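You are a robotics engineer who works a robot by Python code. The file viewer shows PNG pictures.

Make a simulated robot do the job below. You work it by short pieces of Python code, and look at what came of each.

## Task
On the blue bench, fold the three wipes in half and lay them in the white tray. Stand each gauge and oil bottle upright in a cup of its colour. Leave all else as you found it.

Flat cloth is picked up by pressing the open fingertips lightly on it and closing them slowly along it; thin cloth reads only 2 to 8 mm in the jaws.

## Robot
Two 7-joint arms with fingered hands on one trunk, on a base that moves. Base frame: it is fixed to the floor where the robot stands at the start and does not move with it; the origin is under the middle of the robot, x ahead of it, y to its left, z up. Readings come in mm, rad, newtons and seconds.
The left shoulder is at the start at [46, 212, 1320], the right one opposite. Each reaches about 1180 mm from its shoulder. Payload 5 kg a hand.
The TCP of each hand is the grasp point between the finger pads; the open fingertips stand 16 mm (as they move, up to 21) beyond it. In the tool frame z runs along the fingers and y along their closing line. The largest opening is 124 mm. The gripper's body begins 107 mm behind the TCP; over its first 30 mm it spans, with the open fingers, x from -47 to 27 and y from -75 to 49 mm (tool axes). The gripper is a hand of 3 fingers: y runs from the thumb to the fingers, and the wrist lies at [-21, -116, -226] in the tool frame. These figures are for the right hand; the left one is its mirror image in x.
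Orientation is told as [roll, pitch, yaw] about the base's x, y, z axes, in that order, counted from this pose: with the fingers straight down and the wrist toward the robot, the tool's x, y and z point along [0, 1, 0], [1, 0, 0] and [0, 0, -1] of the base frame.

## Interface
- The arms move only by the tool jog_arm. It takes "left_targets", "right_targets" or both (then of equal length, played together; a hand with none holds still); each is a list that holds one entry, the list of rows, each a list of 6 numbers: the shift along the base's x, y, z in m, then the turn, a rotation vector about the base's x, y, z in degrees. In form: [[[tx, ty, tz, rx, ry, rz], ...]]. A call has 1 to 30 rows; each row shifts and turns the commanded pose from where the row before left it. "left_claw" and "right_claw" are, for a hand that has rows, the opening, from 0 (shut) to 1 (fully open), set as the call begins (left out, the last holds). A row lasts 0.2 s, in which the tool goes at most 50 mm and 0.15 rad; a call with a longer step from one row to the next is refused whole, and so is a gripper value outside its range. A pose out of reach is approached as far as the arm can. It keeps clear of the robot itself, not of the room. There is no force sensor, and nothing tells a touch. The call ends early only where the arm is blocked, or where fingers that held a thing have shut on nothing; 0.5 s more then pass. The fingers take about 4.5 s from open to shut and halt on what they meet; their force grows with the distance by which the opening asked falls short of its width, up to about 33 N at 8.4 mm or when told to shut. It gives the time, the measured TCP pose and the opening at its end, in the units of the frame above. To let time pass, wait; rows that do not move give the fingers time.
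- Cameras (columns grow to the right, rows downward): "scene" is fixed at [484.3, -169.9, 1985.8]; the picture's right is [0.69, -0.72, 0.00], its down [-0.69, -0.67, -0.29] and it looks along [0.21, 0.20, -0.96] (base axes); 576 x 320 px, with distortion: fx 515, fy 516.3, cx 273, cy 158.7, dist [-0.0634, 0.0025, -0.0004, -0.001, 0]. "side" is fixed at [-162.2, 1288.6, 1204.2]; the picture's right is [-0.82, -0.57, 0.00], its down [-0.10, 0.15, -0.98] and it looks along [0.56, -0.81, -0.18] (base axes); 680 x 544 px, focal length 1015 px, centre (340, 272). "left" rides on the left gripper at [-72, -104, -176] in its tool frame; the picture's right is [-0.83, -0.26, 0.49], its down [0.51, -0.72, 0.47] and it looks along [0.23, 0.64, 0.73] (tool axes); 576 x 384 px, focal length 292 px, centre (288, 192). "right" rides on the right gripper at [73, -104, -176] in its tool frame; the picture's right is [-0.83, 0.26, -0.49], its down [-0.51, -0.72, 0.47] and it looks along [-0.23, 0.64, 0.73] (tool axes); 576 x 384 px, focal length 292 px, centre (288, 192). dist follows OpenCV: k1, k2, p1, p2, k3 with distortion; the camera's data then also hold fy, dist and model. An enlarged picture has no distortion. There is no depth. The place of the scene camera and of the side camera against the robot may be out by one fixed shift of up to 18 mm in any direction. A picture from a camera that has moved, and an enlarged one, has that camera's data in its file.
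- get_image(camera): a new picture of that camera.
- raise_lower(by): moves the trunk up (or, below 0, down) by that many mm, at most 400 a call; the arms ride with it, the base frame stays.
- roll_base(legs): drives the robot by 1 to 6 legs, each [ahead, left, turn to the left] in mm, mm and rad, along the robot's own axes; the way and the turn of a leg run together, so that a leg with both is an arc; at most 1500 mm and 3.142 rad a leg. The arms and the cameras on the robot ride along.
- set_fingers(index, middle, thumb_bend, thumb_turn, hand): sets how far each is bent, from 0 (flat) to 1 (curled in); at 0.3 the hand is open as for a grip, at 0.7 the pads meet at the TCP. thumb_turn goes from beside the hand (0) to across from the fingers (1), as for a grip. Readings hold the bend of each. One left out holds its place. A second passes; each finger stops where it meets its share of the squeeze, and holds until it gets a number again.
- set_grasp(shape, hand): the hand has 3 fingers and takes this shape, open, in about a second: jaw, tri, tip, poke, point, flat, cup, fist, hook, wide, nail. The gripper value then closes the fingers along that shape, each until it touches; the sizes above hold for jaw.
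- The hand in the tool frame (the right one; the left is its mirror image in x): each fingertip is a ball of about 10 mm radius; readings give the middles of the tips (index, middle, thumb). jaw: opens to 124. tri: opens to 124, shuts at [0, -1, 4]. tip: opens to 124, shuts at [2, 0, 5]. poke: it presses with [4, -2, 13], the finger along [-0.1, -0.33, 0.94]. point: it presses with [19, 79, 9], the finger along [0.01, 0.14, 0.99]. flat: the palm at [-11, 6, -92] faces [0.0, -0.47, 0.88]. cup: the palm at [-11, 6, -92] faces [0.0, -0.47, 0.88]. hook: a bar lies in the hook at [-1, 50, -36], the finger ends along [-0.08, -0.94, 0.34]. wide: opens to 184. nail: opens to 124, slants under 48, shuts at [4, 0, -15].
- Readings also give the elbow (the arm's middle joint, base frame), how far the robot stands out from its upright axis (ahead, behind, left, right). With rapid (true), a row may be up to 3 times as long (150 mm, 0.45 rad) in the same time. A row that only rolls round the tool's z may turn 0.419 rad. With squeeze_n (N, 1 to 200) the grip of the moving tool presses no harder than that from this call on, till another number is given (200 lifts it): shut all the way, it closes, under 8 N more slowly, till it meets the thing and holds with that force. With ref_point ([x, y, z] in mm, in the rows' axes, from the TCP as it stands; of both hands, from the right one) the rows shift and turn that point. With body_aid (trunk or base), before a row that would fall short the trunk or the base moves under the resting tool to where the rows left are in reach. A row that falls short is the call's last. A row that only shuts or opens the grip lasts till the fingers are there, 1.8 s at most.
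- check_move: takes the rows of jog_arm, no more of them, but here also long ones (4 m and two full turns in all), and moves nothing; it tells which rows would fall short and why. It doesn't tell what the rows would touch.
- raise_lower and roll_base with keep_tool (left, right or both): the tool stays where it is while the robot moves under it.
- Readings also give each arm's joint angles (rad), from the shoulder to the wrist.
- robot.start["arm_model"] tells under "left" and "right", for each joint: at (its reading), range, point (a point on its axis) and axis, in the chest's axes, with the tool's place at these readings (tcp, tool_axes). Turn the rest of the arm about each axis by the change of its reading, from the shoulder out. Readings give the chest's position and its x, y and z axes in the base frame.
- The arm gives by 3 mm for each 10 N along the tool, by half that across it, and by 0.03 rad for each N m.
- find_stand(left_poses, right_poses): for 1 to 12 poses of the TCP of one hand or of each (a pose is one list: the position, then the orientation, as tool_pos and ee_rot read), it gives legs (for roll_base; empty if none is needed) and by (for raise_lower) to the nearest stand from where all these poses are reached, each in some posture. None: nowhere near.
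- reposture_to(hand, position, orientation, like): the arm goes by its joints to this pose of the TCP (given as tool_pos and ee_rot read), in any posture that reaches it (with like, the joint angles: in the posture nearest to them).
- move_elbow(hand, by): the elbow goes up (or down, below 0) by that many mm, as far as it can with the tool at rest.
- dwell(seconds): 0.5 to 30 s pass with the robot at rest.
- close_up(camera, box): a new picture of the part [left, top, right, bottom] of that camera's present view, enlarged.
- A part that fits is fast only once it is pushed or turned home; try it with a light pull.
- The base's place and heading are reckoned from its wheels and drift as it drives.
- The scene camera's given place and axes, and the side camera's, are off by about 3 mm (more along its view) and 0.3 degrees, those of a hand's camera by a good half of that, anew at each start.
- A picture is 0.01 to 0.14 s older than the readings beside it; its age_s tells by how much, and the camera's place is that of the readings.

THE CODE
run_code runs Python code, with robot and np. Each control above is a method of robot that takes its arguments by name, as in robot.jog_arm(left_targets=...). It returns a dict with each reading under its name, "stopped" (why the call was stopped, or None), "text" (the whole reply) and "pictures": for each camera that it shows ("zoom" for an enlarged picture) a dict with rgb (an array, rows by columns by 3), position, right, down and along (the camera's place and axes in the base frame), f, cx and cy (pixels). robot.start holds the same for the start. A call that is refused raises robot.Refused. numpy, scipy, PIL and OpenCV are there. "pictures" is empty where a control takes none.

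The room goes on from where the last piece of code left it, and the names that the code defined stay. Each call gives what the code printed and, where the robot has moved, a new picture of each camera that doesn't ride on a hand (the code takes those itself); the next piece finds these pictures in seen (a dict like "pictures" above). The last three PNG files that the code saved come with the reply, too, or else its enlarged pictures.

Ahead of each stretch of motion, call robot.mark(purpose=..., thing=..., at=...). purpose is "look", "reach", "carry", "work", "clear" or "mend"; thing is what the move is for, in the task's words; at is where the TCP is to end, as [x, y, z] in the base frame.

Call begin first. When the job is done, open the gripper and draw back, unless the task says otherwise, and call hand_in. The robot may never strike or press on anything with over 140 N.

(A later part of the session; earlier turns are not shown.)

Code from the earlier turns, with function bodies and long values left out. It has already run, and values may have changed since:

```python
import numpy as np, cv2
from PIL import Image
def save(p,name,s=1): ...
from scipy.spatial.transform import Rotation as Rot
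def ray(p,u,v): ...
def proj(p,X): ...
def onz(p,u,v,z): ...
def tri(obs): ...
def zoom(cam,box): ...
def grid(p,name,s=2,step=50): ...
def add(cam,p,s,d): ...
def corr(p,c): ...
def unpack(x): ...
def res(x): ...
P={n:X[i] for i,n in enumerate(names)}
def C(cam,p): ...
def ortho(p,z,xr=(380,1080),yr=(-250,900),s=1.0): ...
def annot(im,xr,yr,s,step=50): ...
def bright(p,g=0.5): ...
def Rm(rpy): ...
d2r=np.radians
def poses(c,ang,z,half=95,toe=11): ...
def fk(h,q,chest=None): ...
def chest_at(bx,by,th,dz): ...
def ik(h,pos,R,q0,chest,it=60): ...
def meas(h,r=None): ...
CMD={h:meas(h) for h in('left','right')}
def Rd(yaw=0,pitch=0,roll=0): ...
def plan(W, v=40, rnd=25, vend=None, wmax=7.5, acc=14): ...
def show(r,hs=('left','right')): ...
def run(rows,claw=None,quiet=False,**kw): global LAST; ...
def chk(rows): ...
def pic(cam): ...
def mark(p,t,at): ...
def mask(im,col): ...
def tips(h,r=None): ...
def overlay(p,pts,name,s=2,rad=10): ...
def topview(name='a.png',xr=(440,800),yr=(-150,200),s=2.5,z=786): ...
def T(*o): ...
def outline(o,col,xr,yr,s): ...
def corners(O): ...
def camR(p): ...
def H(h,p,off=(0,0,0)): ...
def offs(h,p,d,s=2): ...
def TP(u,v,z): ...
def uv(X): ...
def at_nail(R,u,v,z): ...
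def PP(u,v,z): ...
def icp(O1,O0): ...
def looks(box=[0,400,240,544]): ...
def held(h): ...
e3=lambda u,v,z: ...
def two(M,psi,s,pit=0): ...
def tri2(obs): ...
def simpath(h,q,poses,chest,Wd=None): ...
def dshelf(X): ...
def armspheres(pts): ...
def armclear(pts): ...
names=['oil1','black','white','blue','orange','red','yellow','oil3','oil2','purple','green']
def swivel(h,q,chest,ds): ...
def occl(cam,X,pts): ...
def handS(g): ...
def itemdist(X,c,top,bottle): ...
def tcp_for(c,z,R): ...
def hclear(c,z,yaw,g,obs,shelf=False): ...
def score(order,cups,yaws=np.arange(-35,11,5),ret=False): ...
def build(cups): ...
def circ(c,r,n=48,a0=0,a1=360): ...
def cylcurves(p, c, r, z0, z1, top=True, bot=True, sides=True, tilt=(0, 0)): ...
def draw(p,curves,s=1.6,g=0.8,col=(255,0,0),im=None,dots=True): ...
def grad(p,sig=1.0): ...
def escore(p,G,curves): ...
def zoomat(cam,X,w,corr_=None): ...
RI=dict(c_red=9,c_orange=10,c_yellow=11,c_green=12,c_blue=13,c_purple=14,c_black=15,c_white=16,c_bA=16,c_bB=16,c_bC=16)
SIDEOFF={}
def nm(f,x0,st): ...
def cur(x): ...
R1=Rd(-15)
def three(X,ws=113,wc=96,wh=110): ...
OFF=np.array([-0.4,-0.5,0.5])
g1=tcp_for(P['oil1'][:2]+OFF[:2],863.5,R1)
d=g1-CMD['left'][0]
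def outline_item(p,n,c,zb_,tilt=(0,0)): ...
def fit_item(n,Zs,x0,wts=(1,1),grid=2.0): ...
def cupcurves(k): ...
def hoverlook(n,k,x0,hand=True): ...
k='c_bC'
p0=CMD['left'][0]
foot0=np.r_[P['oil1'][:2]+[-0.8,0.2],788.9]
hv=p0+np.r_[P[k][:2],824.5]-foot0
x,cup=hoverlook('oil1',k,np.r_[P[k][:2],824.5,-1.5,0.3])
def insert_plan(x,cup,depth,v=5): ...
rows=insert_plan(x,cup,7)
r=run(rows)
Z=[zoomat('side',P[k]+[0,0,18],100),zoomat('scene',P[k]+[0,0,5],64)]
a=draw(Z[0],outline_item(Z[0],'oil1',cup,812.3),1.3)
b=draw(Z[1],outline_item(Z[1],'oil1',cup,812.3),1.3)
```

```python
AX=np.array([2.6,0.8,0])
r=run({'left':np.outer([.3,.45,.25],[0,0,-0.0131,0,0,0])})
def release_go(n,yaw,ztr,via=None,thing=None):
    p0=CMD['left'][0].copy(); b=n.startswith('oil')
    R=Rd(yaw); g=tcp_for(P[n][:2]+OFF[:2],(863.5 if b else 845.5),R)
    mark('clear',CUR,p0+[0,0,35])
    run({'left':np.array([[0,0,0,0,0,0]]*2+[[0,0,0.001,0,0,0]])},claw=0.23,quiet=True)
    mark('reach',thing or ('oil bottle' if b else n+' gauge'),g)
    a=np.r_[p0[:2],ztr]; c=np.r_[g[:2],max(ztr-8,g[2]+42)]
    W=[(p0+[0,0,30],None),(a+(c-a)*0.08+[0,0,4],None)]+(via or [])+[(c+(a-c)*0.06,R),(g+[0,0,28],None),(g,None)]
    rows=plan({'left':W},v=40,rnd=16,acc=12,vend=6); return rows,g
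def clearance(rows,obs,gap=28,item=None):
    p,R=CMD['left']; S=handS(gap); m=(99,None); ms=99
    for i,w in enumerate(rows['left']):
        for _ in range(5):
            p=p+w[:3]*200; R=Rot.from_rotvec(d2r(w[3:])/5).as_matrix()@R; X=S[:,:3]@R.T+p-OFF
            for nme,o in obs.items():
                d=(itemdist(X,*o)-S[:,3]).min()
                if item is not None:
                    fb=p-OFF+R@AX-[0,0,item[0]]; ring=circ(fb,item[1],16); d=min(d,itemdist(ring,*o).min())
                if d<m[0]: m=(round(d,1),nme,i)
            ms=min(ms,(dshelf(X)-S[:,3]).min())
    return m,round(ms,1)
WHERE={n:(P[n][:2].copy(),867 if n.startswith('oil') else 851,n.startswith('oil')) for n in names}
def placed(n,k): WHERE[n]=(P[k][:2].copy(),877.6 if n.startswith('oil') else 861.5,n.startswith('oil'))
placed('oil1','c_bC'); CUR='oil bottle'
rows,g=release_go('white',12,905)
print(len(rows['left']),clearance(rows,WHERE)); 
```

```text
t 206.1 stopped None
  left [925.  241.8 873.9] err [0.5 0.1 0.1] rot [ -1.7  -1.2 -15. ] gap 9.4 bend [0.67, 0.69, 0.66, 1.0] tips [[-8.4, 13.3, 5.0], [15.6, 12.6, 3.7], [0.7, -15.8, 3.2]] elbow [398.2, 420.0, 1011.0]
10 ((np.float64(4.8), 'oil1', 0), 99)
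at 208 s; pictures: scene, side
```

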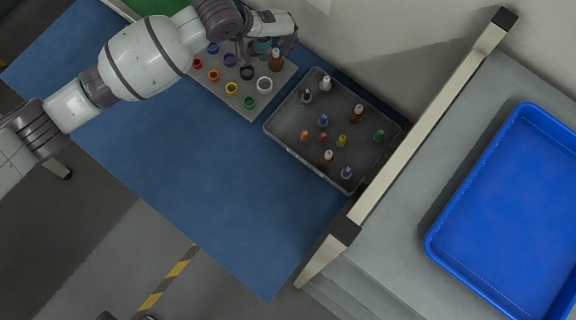

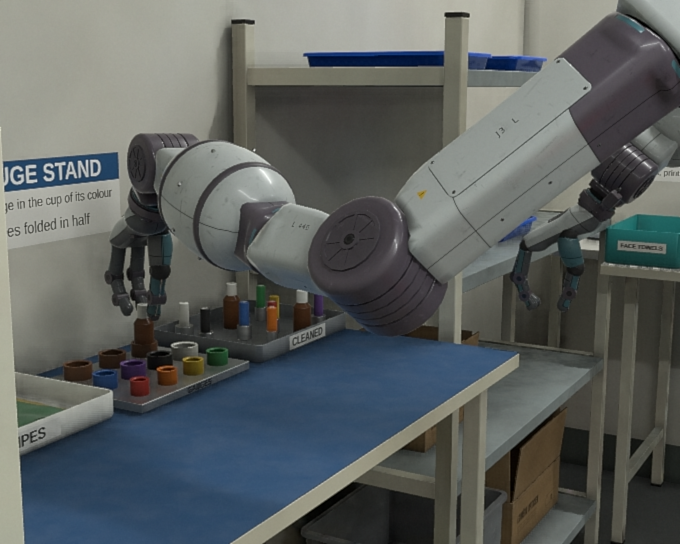

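```python
print(rows['left'].round(4)*[1000,1000,1000,1,1,1])
r=run(rows)
def grasplook(n):
    Z=[zoomat('side',P[n]-[0,0,20],100),zoomat('scene',P[n]-[0,0,15],64),zoomat('left',P[n]-[0,0,15],120)]
    ims=[]
    for z,o in zip(Z,(OFF,OFF,None)):
        im=draw(z,[] if o is None else outline_item(z,n,P[n],788.9 if n.startswith('oil') else 789.5),1.4)
        if o is not None:
            for X in tips('left')-o:
                u=proj(z,X)*1.4; cv2.circle(im,(int(u[0]),int(u[1])),int(9.6*z['f']*1.4/((X-z['position'])@z['along'])),(0,255,255),1,cv2.LINE_AA)
        ims.append(im)
    a=ims[0][:,130:-130]; b=ims[1][:,130:-130]; ih=ims[2]; ih=cv2.resize(ih,(b.shape[1],int(ih.shape[0]*b.shape[1]/ih.shape[1])),interpolation=cv2.INTER_AREA)
    col=np.vstack([b,ih]); col=cv2.resize(col,(int(col.shape[1]*a.shape[0]/col.shape[0]),a.shape[0]),interpolation=cv2.INTER_AREA)
    Image.fromarray(np.hstack([a,col])).save('b.png')
grasplook('white')
```

```text
[[  0.    -0.1   13.3    0.     0.     0.  ]
 [  2.8   -8.5   18.     0.     0.     0.  ]
 [  9.4  -28.5   -0.4    0.43   0.31   6.36]
 [ 10.1  -30.8   -3.     0.5    0.36   7.37]
 [  9.1  -27.7   -2.7    0.45   0.33   6.62]
 [  7.4  -22.6   -3.1    0.37   0.27   5.52]
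 [  3.4  -10.5  -16.2    0.08   0.06   1.14]
 [  0.8   -2.5  -17.3    0.     0.     0.  ]
 [  0.    -0.1  -11.9    0.     0.     0.  ]
 [  0.    -0.    -6.1    0.     0.     0.  ]]
t 210.2 stopped None
  left [968.  111.3 845.4] err [ 0.4  0.8 -0.1] rot [ 0.   0.1 12.2] gap 28.2 bend [0.61, 0.61, 0.61, 1.0] tips [[-8.1, 24.6, 4.6], [16.1, 23.7, 4.2], [0.2, -24.7, 3.0]] elbow [449.9, 288.0, 1012.9]
at 210 s; pictures: scene, side, b.png
```

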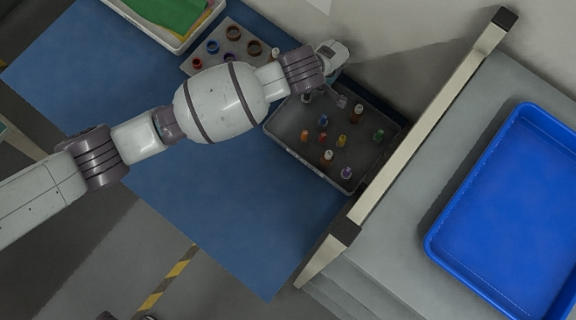

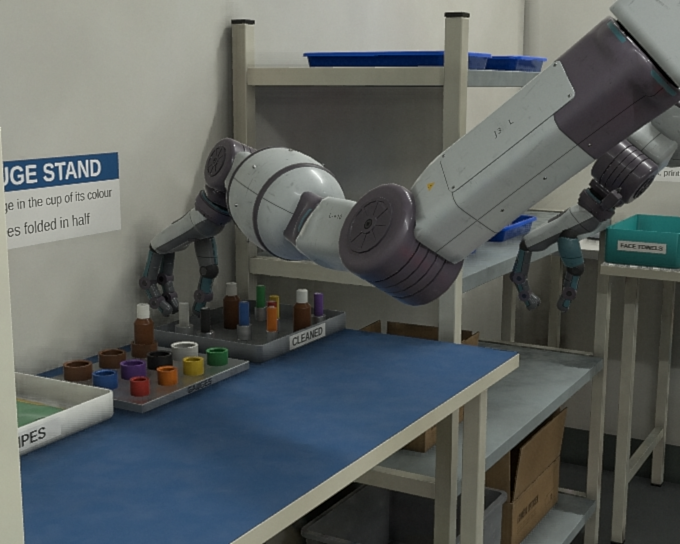

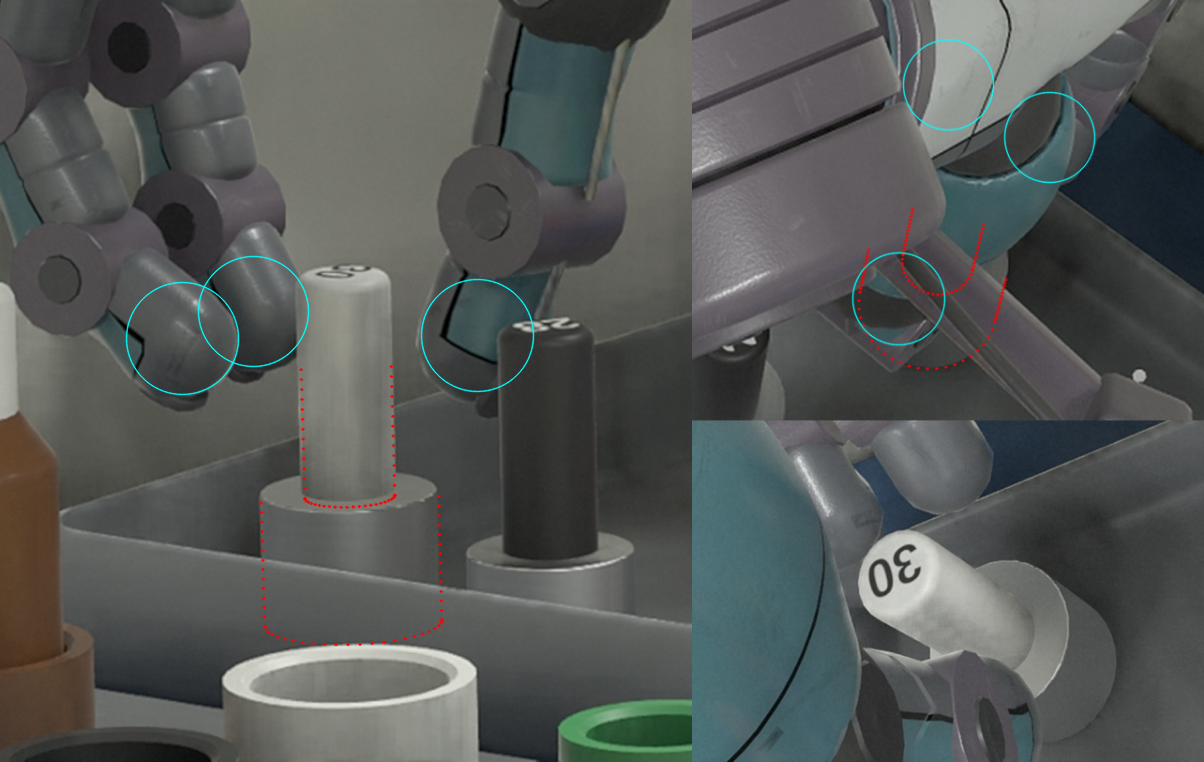

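```python
def grasp(n,shift=(0,0)):
    r=run({'left':np.array([np.r_[np.array(shift)/1000,0,0,0,0]]+[np.zeros(6)]*3)},claw=0.0,squeeze_n=8,quiet=True)
    print('gap',r['left_finger_gap'],r['left_fingertips'],held('left'))
    return held('left')[0]>23
def carry_plan(n,k,yaw,ztr,via=None,bias=(0,0)):
    p0=CMD['left'][0].copy(); b=n.startswith('oil'); R=Rd(yaw)
    L=p0[2]-(788.9 if b else 789.5)
    hv=tcp_for(P[k][:2]+OFF[:2]+bias,824.5+L,R)
    a=np.r_[p0[:2],ztr]; c=np.r_[hv[:2],max(ztr-6,hv[2]+22)]
    W=[(p0+(a-p0)*0.8,None),(a+(c-a)*0.08,None)]+(via or [])+[(c+(a-c)*0.07,R),(hv+[0,0,14],None),(hv,None)]
    rows=plan({'left':W},v=38,rnd=18,acc=11,vend=4.5)
    cl=clearance(rows,{m:o for m,o in WHERE.items() if m!=n},10,(L,15 if b else RI[k]-1)); print(len(rows['left']),'rows, clearance',cl)
    return rows,hv,cl
def carry(n,k,yaw,ztr,via=None,bias=(0,0),minc=5):
    global CUR,x,cup
    CUR='oil bottle' if n.startswith('oil') else n+' gauge'
    rows,hv,cl=carry_plan(n,k,yaw,ztr,via,bias); assert cl[0][0]>=minc and cl[1]>=5
    if not grasp(n): print('NOT HELD'); return
    mark('carry',CUR,hv-[0,0,25]); run(rows)
    x,cup=hoverlook(n,k,np.r_[P[k][:2],824.5,0,0])
carry('white','c_white',-15,922)
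```

```text
12 rows, clearance ((np.float64(15.5), 'black', 0), 99)
gap 7.4 [[-8.5, 12.9, 4.0], [16.5, 9.1, 4.6], [-0.7, -15.9, 4.1]] (29.8, 30.3)
t 215.5 stopped None
  left [863.3 220.4 880. ] err [ 0.1  0.3 -0.5] rot [  0.1   0.1 -15. ] gap 5.1 bend [0.68, 0.7, 0.67, 1.0] tips [[-8.6, 12.2, 4.7], [16.3, 7.8, 5.2], [-0.2, -14.9, 3.4]] elbow [364.0, 438.0, 990.1]
white foot [861.84 223.98 824.57] minus cup [-3.3   0.94] above rim 5.3 tilt deg [ 1.97 -1.18] score 0.351
at 215 s; pictures: scene, side, a.png
```

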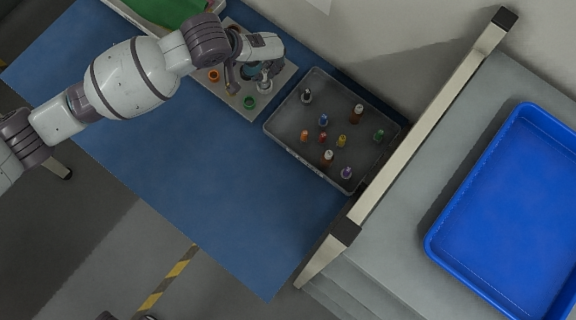

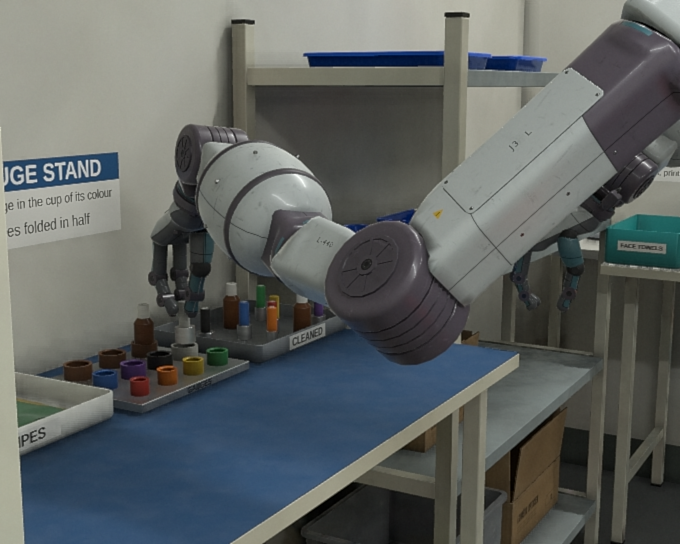

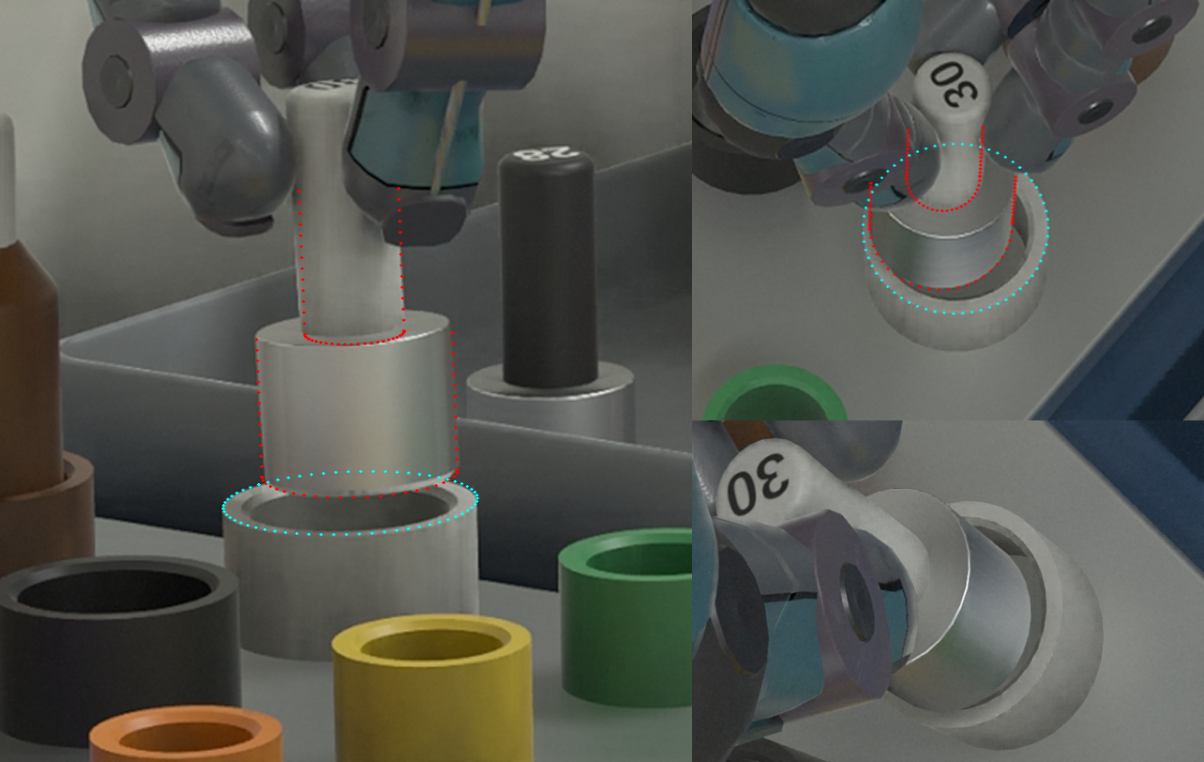

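```python
def seat(n,k,depth=19.8,dxy=(0,0)):
    rows=insert_plan(x,cup+dxy,depth,v=4.5); r=run(rows)
    Z=[zoomat('side',P[k]+[0,0,18],100),zoomat('scene',P[k]+[0,0,5],64)]
    a=draw(Z[0],outline_item(Z[0],n,cup,819.3-depth),1.1)[:,120:-120]; b=draw(Z[1],outline_item(Z[1],n,cup,819.3-depth),1.1)[:,100:-100]
    b=cv2.resize(b,(int(b.shape[1]*a.shape[0]/b.shape[0]),a.shape[0])); Image.fromarray(np.hstack([a,b])).save('a.png')
seat('white','c_white')
```

```text
t 217.7 stopped None
  left [865.1 220.9 855.4] err [ 0.5  0.6 -0.1] rot [ -0.7  -2.2 -15. ] gap 5.0 bend [0.7, 0.7, 0.67, 1.0] tips [[-8.9, 10.3, 4.9], [16.3, 7.8, 5.2], [0.6, -16.0, 3.2]] elbow [350.0, 437.0, 978.1]
at 218 s; pictures: scene, side, a.png
```

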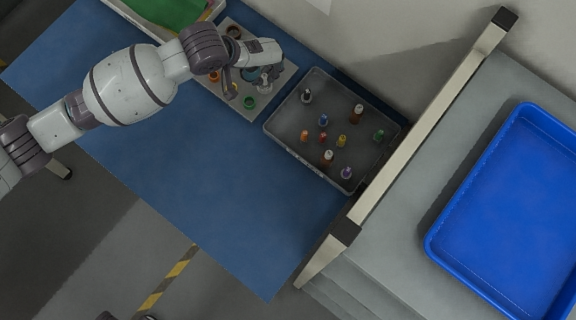

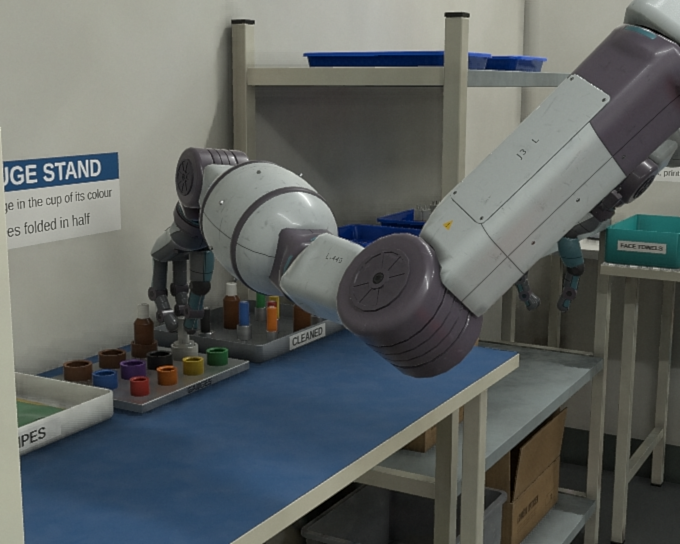

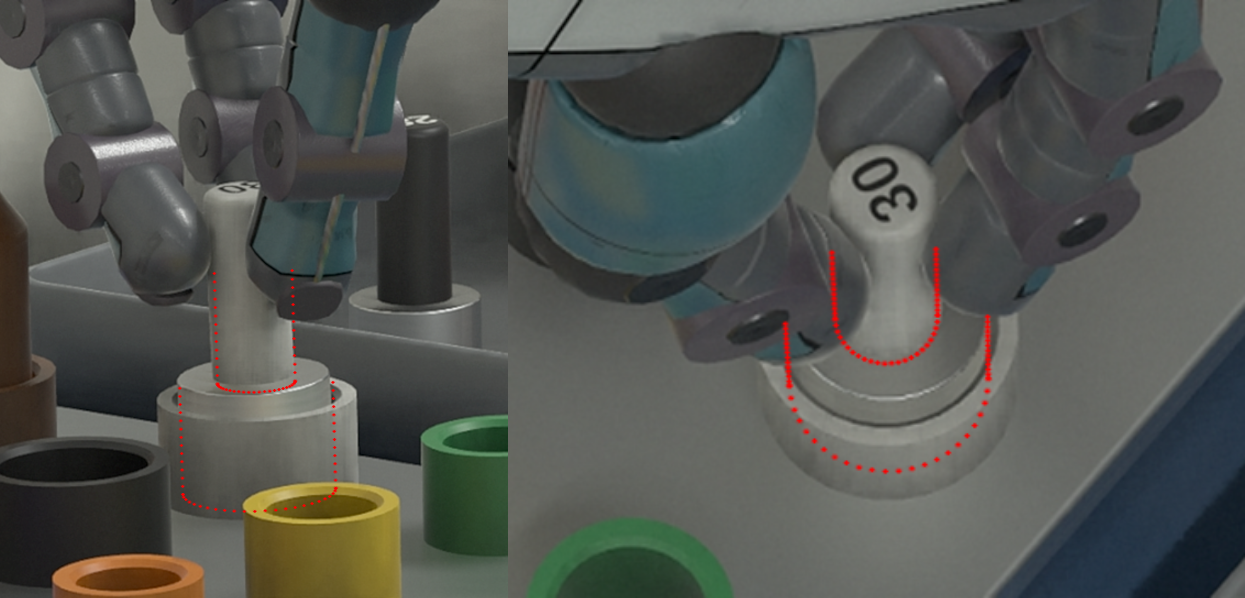

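```python
def nxt(n,k,yaw1,yaw2,z1,z2,via1=None,via2=None,bias=(1.5,-0.8),minc=4):
    rows,g=release_go(n,yaw1,z1,via1); cl=clearance(rows,WHERE); print(len(rows['left']),'rows, clearance',cl)
    assert cl[0][0]>=minc and cl[1]>=5
    r=run(rows); e=meas('left')[0]-CMD['left'][0]
    grasplook(n)
    if np.abs(e).max()>1.4 or r['left_finger_gap']<25: print('CHECK'); return
    carry(n,k,yaw2,z2,via2,bias)
placed('white','c_white')
nxt('black','c_black',-15,-15,892,936)
```

```text
9 rows, clearance ((np.float64(3.7), 'white', 0), 99)
Traceback (most recent call last):
  File "code128", line 10, in <module>
    nxt('black','c_black',-15,-15,892,936)
    ~~~^^^^^^^^^^^^^^^^^^^^^^^^^^^^^^^^^^^
  File "code128", line 4, in nxt
    assert cl[0][0]>=minc and cl[1]>=5
           ^^^^^^^^^^^^^^^^^^^^^^^^^^^
AssertionError
at 220 s; pictures: scene, side
```

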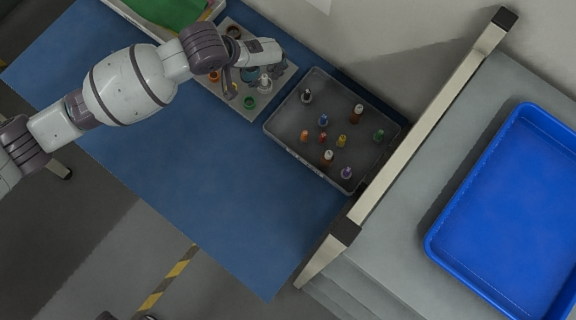

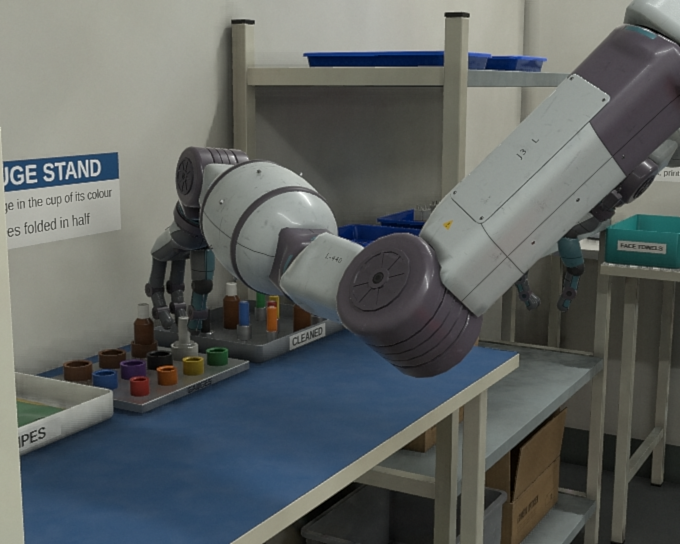

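```python
def release():
    p0=CMD['left'][0].copy(); mark('clear',CUR,p0+[0,0,35])
    run({'left':np.array([[0,0,0,0,0,0]]*2+[[0,0,0.001,0,0,0]])},claw=0.23,quiet=True)
def go_plan(n,yaw,ztr,via=None):
    p0=CMD['left'][0].copy(); b=n.startswith('oil')
    R=Rd(yaw); g=tcp_for(P[n][:2]+OFF[:2],(863.5 if b else 845.5),R)
    a=np.r_[p0[:2],ztr]; c=np.r_[g[:2],max(ztr-8,g[2]+42)]
    W=[(p0+[0,0,30],None),(a+(c-a)*0.08+[0,0,4],None)]+(via or [])+[(c+(a-c)*0.06,R),(g+[0,0,28],None),(g,None)]
    rows=plan({'left':W},v=40,rnd=16,acc=12,vend=6); cl=clearance(rows,WHERE); print(len(rows['left']),'rows, clearance',cl)
    return rows,g,cl
def nxt(n,k,yaw1,yaw2,z1,z2,via1=None,via2=None,bias=(1.5,-0.8),minc=2.5,rel=True):
    rows,g,cl=go_plan(n,yaw1,z1,via1); assert cl[0][0]>=minc and cl[1]>=5
    # rehearse the carry before anything moves
    keep=CMD['left']; CMD['left']=(g,Rd(yaw1)); c2=carry_plan(n,k,yaw2,z2,via2,bias)[2]; CMD['left']=keep
    assert c2[0][0]>=5 and c2[1]>=5
    if rel:
        release(); rows['left'][0,2]-=0.001
    mark('reach','oil bottle' if n.startswith('oil') else n+' gauge',g)
    r=run(rows); e=meas('left')[0]-CMD['left'][0]
    grasplook(n)
    if np.abs(e).max()>1.4 or r['left_finger_gap']<25: print('CHECK'); return
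    carry(n,k,yaw2,z2,via2,bias)
nxt('black','c_black',-15,-15,892,936,rel=False)
```

```text
9 rows, clearance ((np.float64(3.7), 'white', 0), 99)
13 rows, clearance ((np.float64(13.1), 'white', 7), 99)
t 221.7 stopped None
  left [910.5 122.6 844.9] err [ 0.5  0.5 -0.6] rot [ -0.2   0.1 -14.9] gap 28.6 bend [0.61, 0.61, 0.61, 1.0] tips [[-8.9, 23.8, 5.2], [14.5, 23.9, 5.2], [0.1, -26.5, 3.6]] elbow [408.9, 355.9, 988.9]
13 rows, clearance ((np.float64(13.1), 'white', 7), 99)
gap 5.1 [[-8.5, 13.0, 5.1], [15.6, 12.3, 5.3], [-0.1, -14.2, 3.8]] (28.5, 30.8)
t 226.8 stopped None
  left [860.4 276.4 879.5] err [ 0.4  0.6 -1. ] rot [ -0.2   0.  -15. ] gap 5.1 bend [0.67, 0.69, 0.68, 1.0] tips [[-8.6, 13.1, 4.7], [16.5, 11.9, 4.3], [-0.4, -12.5, 2.6]] elbow [347.1, 462.0, 993.0]
black foot [862.65 280.84 825.16] minus cup [2.21 1.33] above rim 5.9 tilt deg [ 1.7  -3.21] score 0.44
at 227 s; pictures: scene, side, b.png, a.png
```

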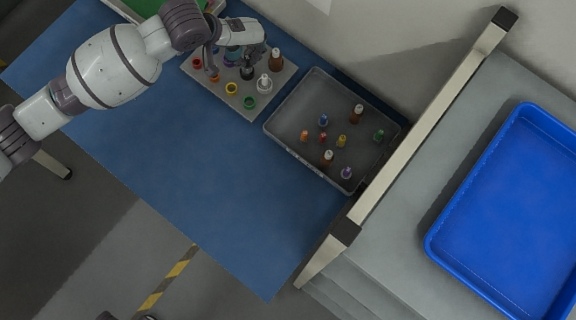

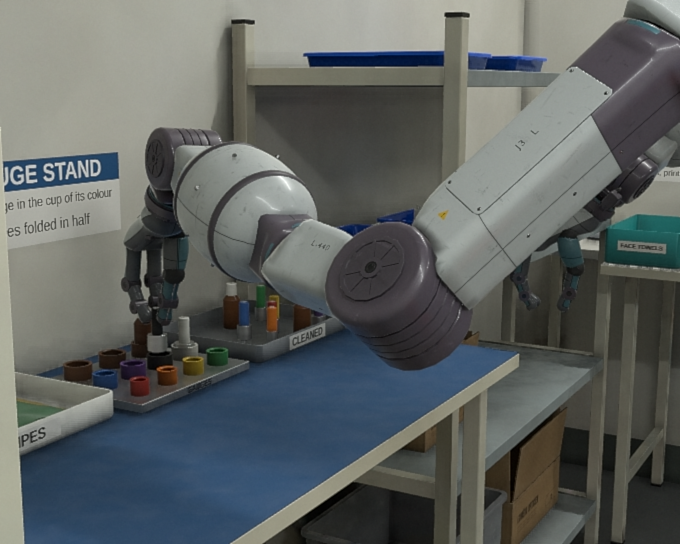

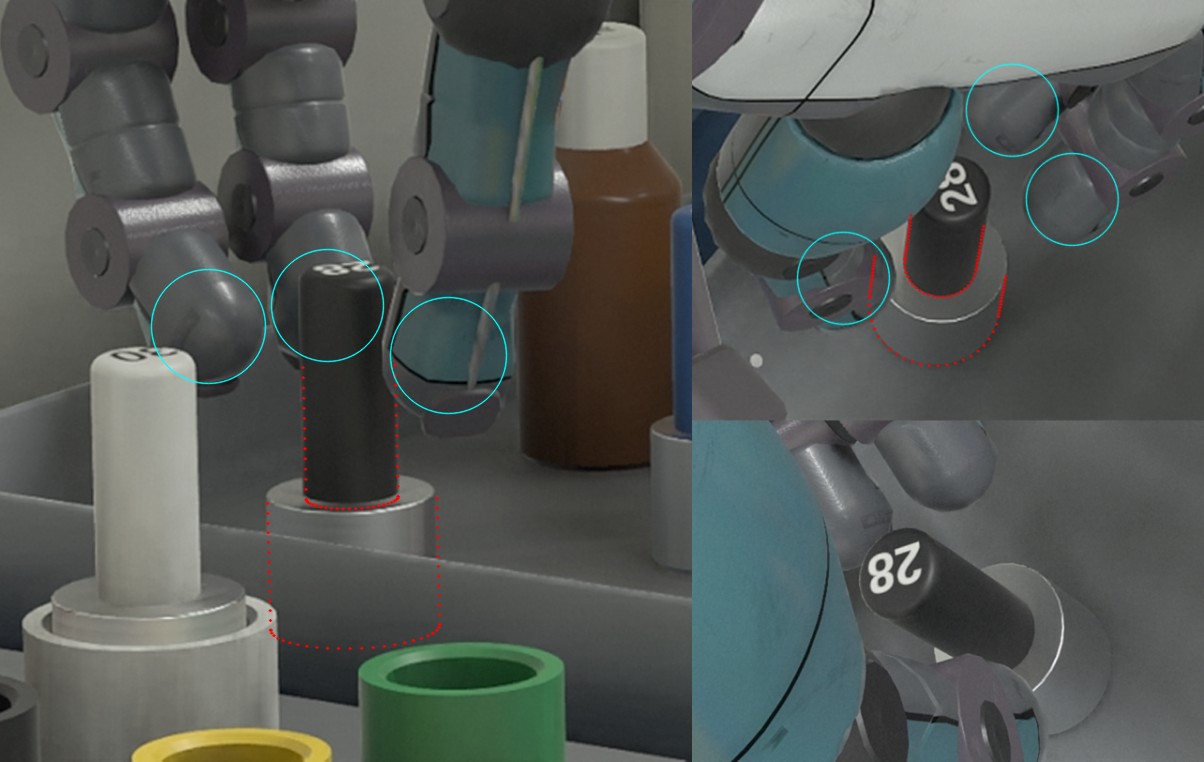

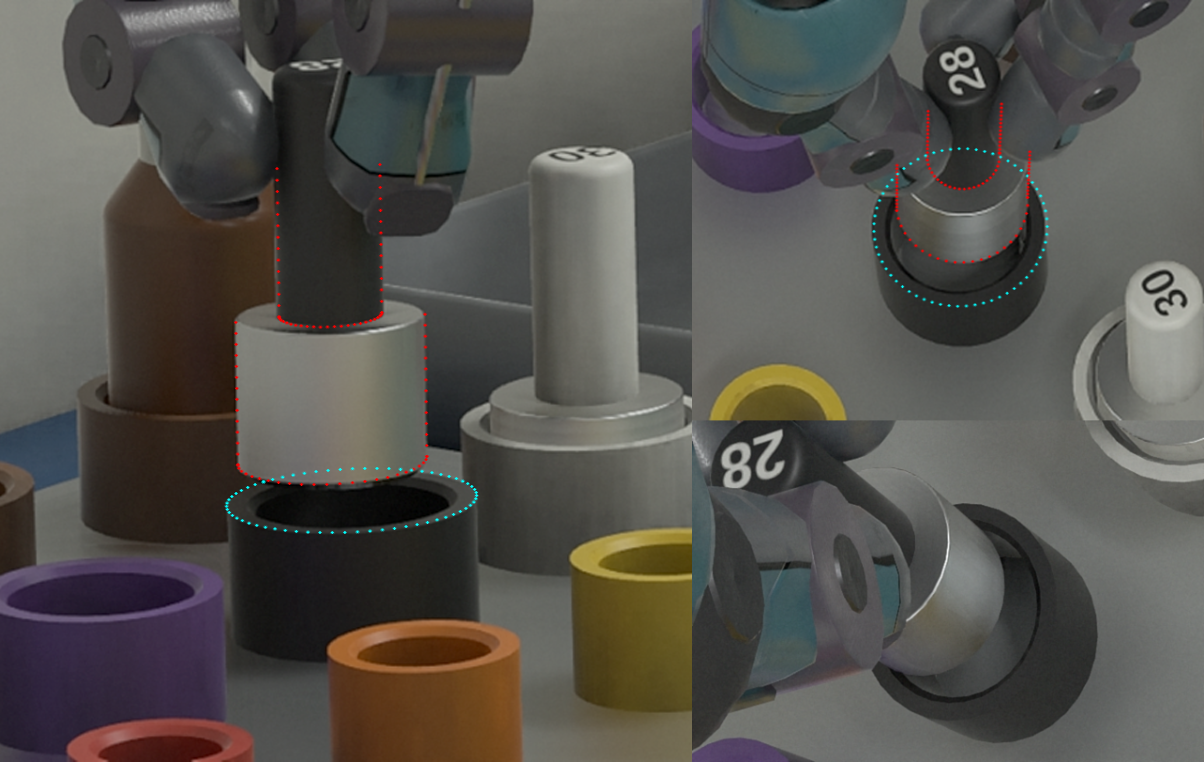

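```python
seat('black','c_black')
```

```text
t 229.0 stopped None
  left [856.  277.5 855. ] err [-0.2  0.   0.1] rot [ -2.6  -2.5 -15. ] gap 5.4 bend [0.69, 0.69, 0.68, 1.0] tips [[-9.1, 11.6, 5.0], [16.5, 11.9, 4.3], [0.7, -12.5, 3.2]] elbow [328.0, 463.0, 979.0]
at 229 s; pictures: scene, side, a.png
```

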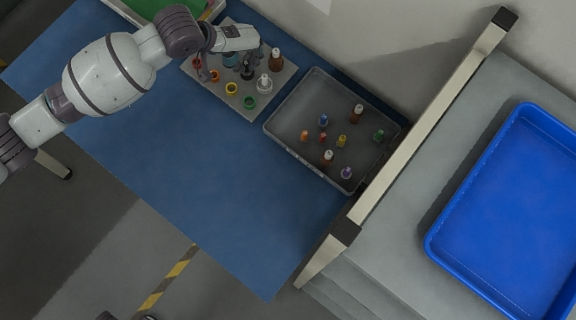

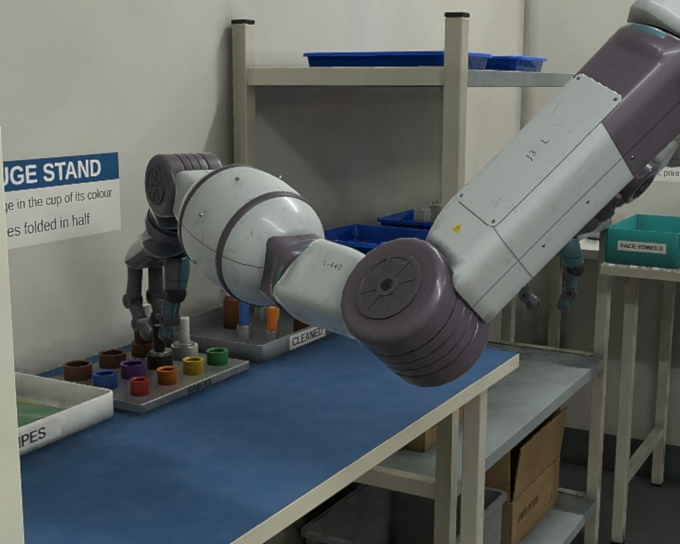

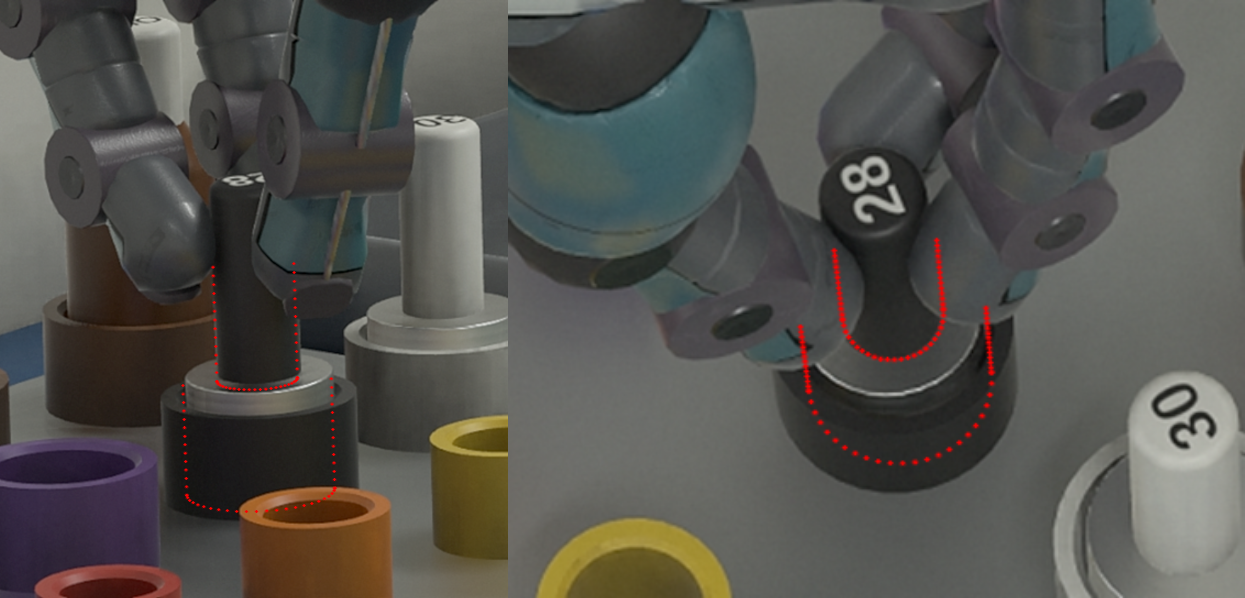

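```python
placed('black','c_black'); AX=np.array([1.3,2.2,0])
nxt('oil3','c_bB',-10,-15,905,968,bias=(0.5,-0.3))
```

```text
14 rows, clearance ((np.float64(3.9), 'oil3', 13), np.float64(71.8))
18 rows, clearance ((np.float64(10.4), 'oil1', 11), np.float64(74.5))
t 234.1 stopped None
  left [825.2 -19.4 863.1] err [-0.2  0.2 -0.4] rot [  0.   -0.1 -10.1] gap 29.0 bend [0.61, 0.61, 0.61, 1.0] tips [[-7.5, 24.0, 4.8], [14.8, 23.3, 4.6], [0.0, -25.3, 3.9]] elbow [399.9, 308.8, 965.0]
18 rows, clearance ((np.float64(10.4), 'oil1', 11), np.float64(74.5))
gap 5.8 [[-7.8, 14.8, 5.3], [16.1, 9.5, 4.6], [0.3, -15.3, 3.5]] (31.2, 29.4)
t 240.6 stopped None
  left [918.3 313.  898.6] err [-0.2  1.2 -0.5] rot [  0.   0. -15.] gap 7.7 bend [0.67, 0.7, 0.67, 1.0] tips [[-9.3, 14.7, 4.4], [16.1, 9.5, 4.6], [0.3, -15.4, 2.7]] elbow [390.0, 458.1, 1029.0]
oil3 foot [918.19 313.9  825.22] minus cup [-2.83  0.49] above rim 5.9 tilt deg [ 1.9  -0.34] score 0.424
at 241 s; pictures: scene, side, b.png, a.png
```

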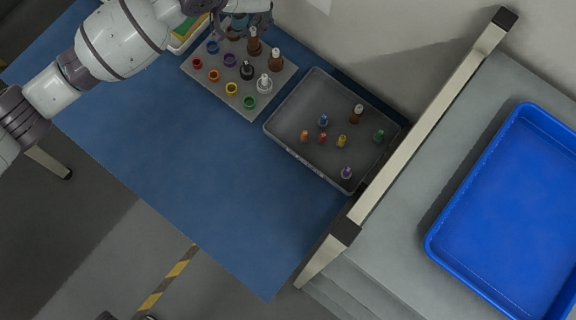

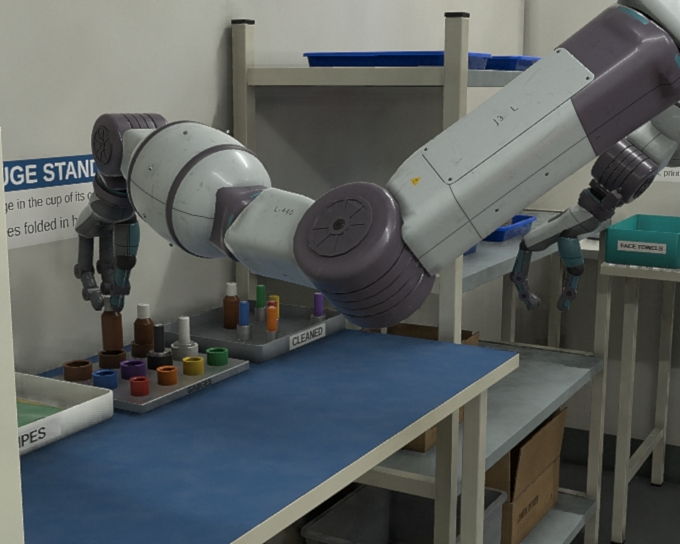

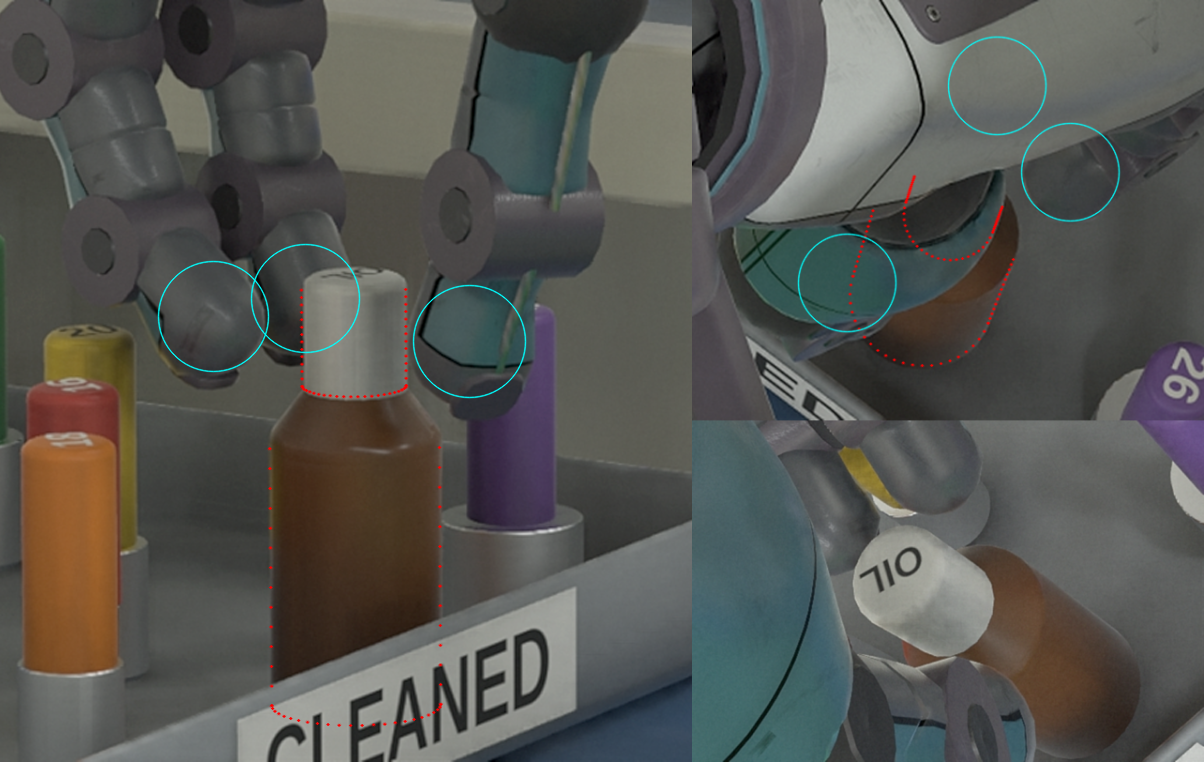

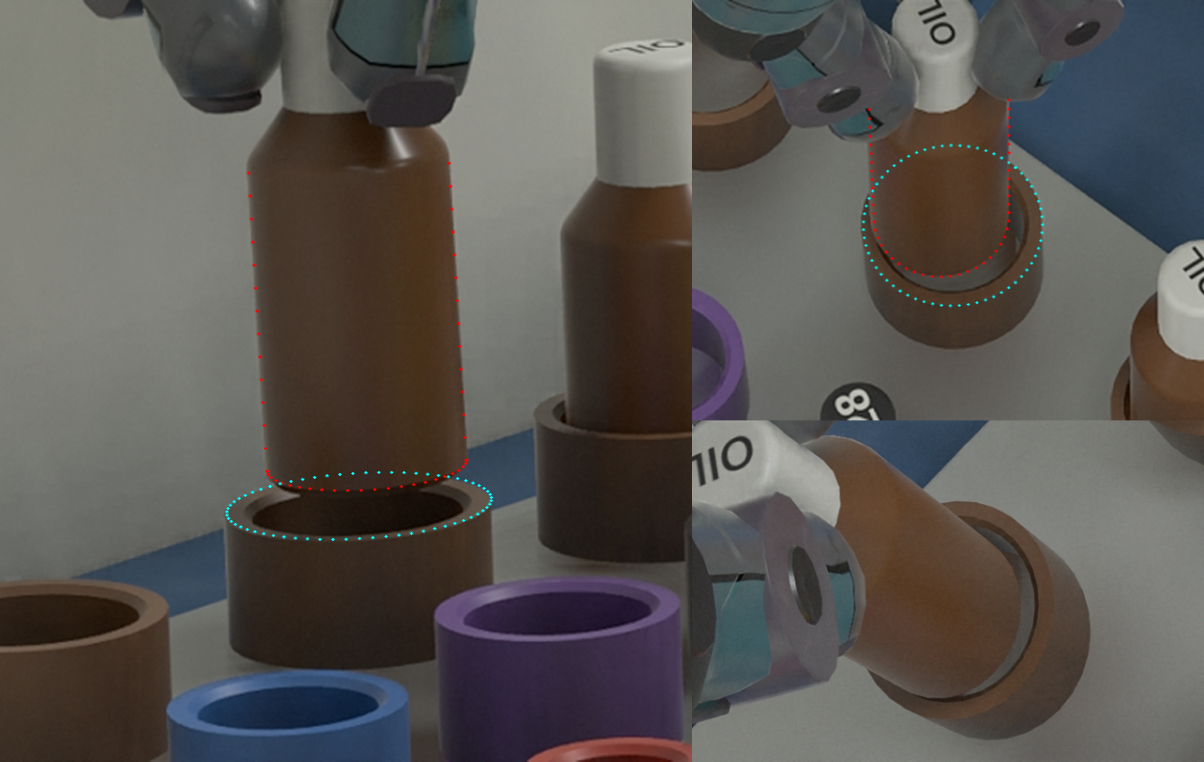

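```python
seat('oil3','c_bB',20.2)
```

```text
t 242.6 stopped None
  left [919.1 312.9 873.3] err [0.1 1.2 0.3] rot [  0.   -1.7 -15. ] gap 7.0 bend [0.67, 0.7, 0.67, 1.0] tips [[-8.0, 14.4, 5.4], [15.6, 10.1, 3.9], [-1.3, -15.6, 4.2]] elbow [380.0, 455.9, 1016.9]
at 243 s; pictures: scene, side, a.png
```

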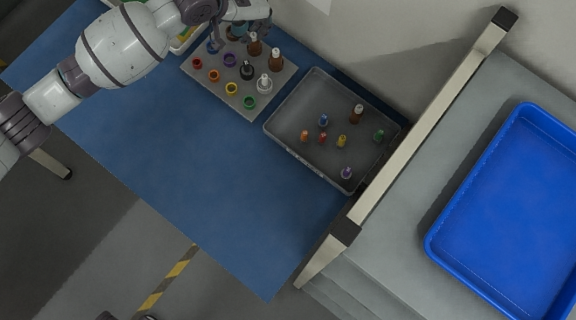

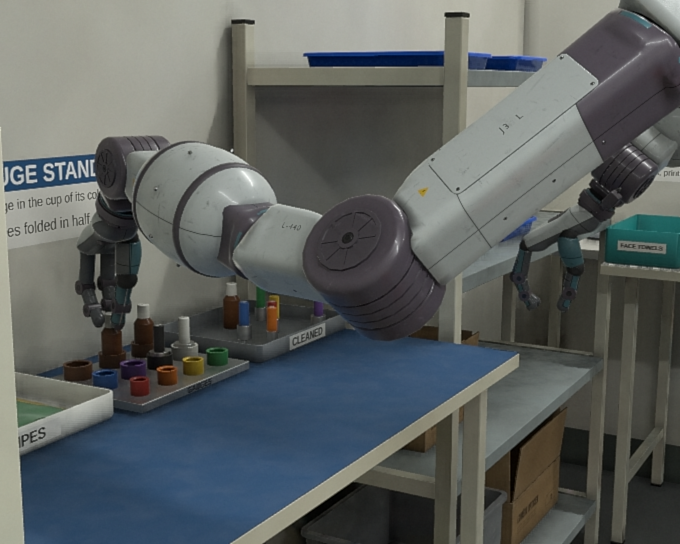

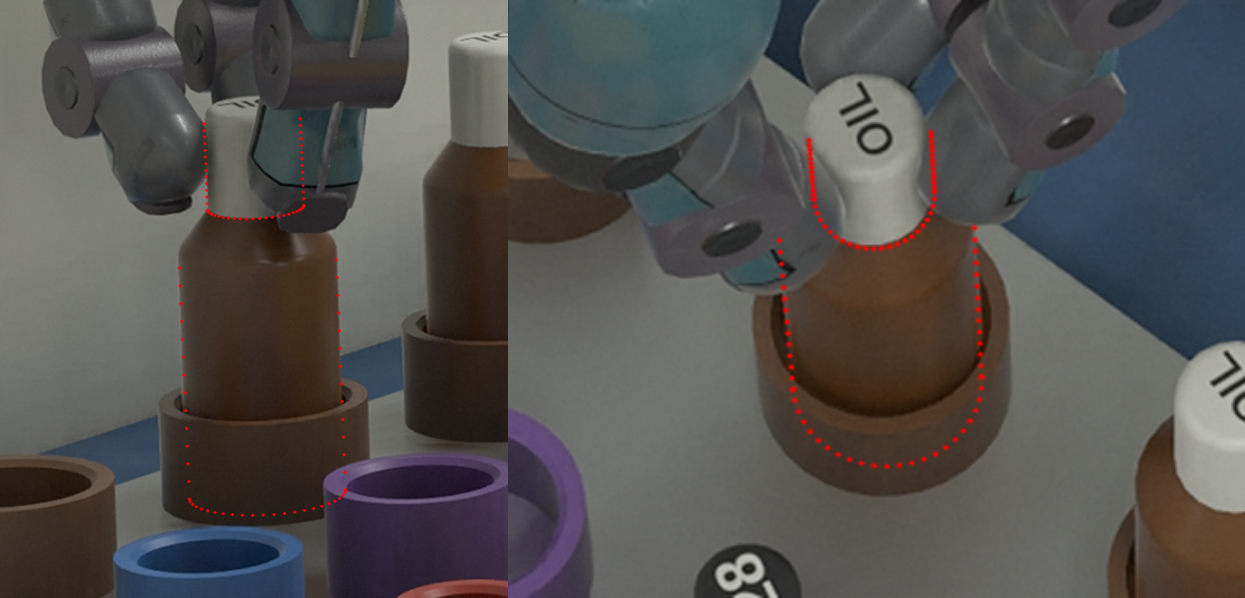

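```python
placed('oil3','c_bB'); AX=np.array([1.6,2.8,0])
nxt('blue','c_blue',-30,-15,908,935,bias=(1.0,-0.5))
```

```text
13 rows, clearance ((np.float64(4.4), 'oil3', 0), 99)
17 rows, clearance ((np.float64(12.7), 'black', 9), 99)
t 247.6 stopped None
  left [888.7  53.  845.2] err [ 0.1  0.6 -0.3] rot [  0.1   0.  -29.9] gap 29.6 bend [0.61, 0.61, 0.6, 1.0] tips [[-8.7, 24.1, 5.4], [15.8, 23.9, 5.0], [0.0, -25.0, 3.6]] elbow [419.1, 344.1, 994.1]
17 rows, clearance ((np.float64(12.7), 'black', 9), 99)
gap 3.7 [[-7.9, 8.1, 5.1], [15.2, 11.9, 5.3], [0.1, -14.7, 4.1]] (24.2, 30.6)
t 253.6 stopped None
  left [847.9 391.8 880.2] err [ 0.7  1.  -0.3] rot [  0.    0.1 -14.8] gap 3.5 bend [0.7, 0.69, 0.67, 1.0] tips [[-9.6, 5.6, 5.0], [15.9, 11.2, 4.9], [-0.2, -14.9, 2.4]] elbow [314.9, 519.0, 1016.0]
blue foot [853.11 390.61 823.81] minus cup [ 3.29 -2.17] above rim 4.5 tilt deg [-0.56  5.05] score 0.358
at 254 s; pictures: scene, side, b.png, a.png
```

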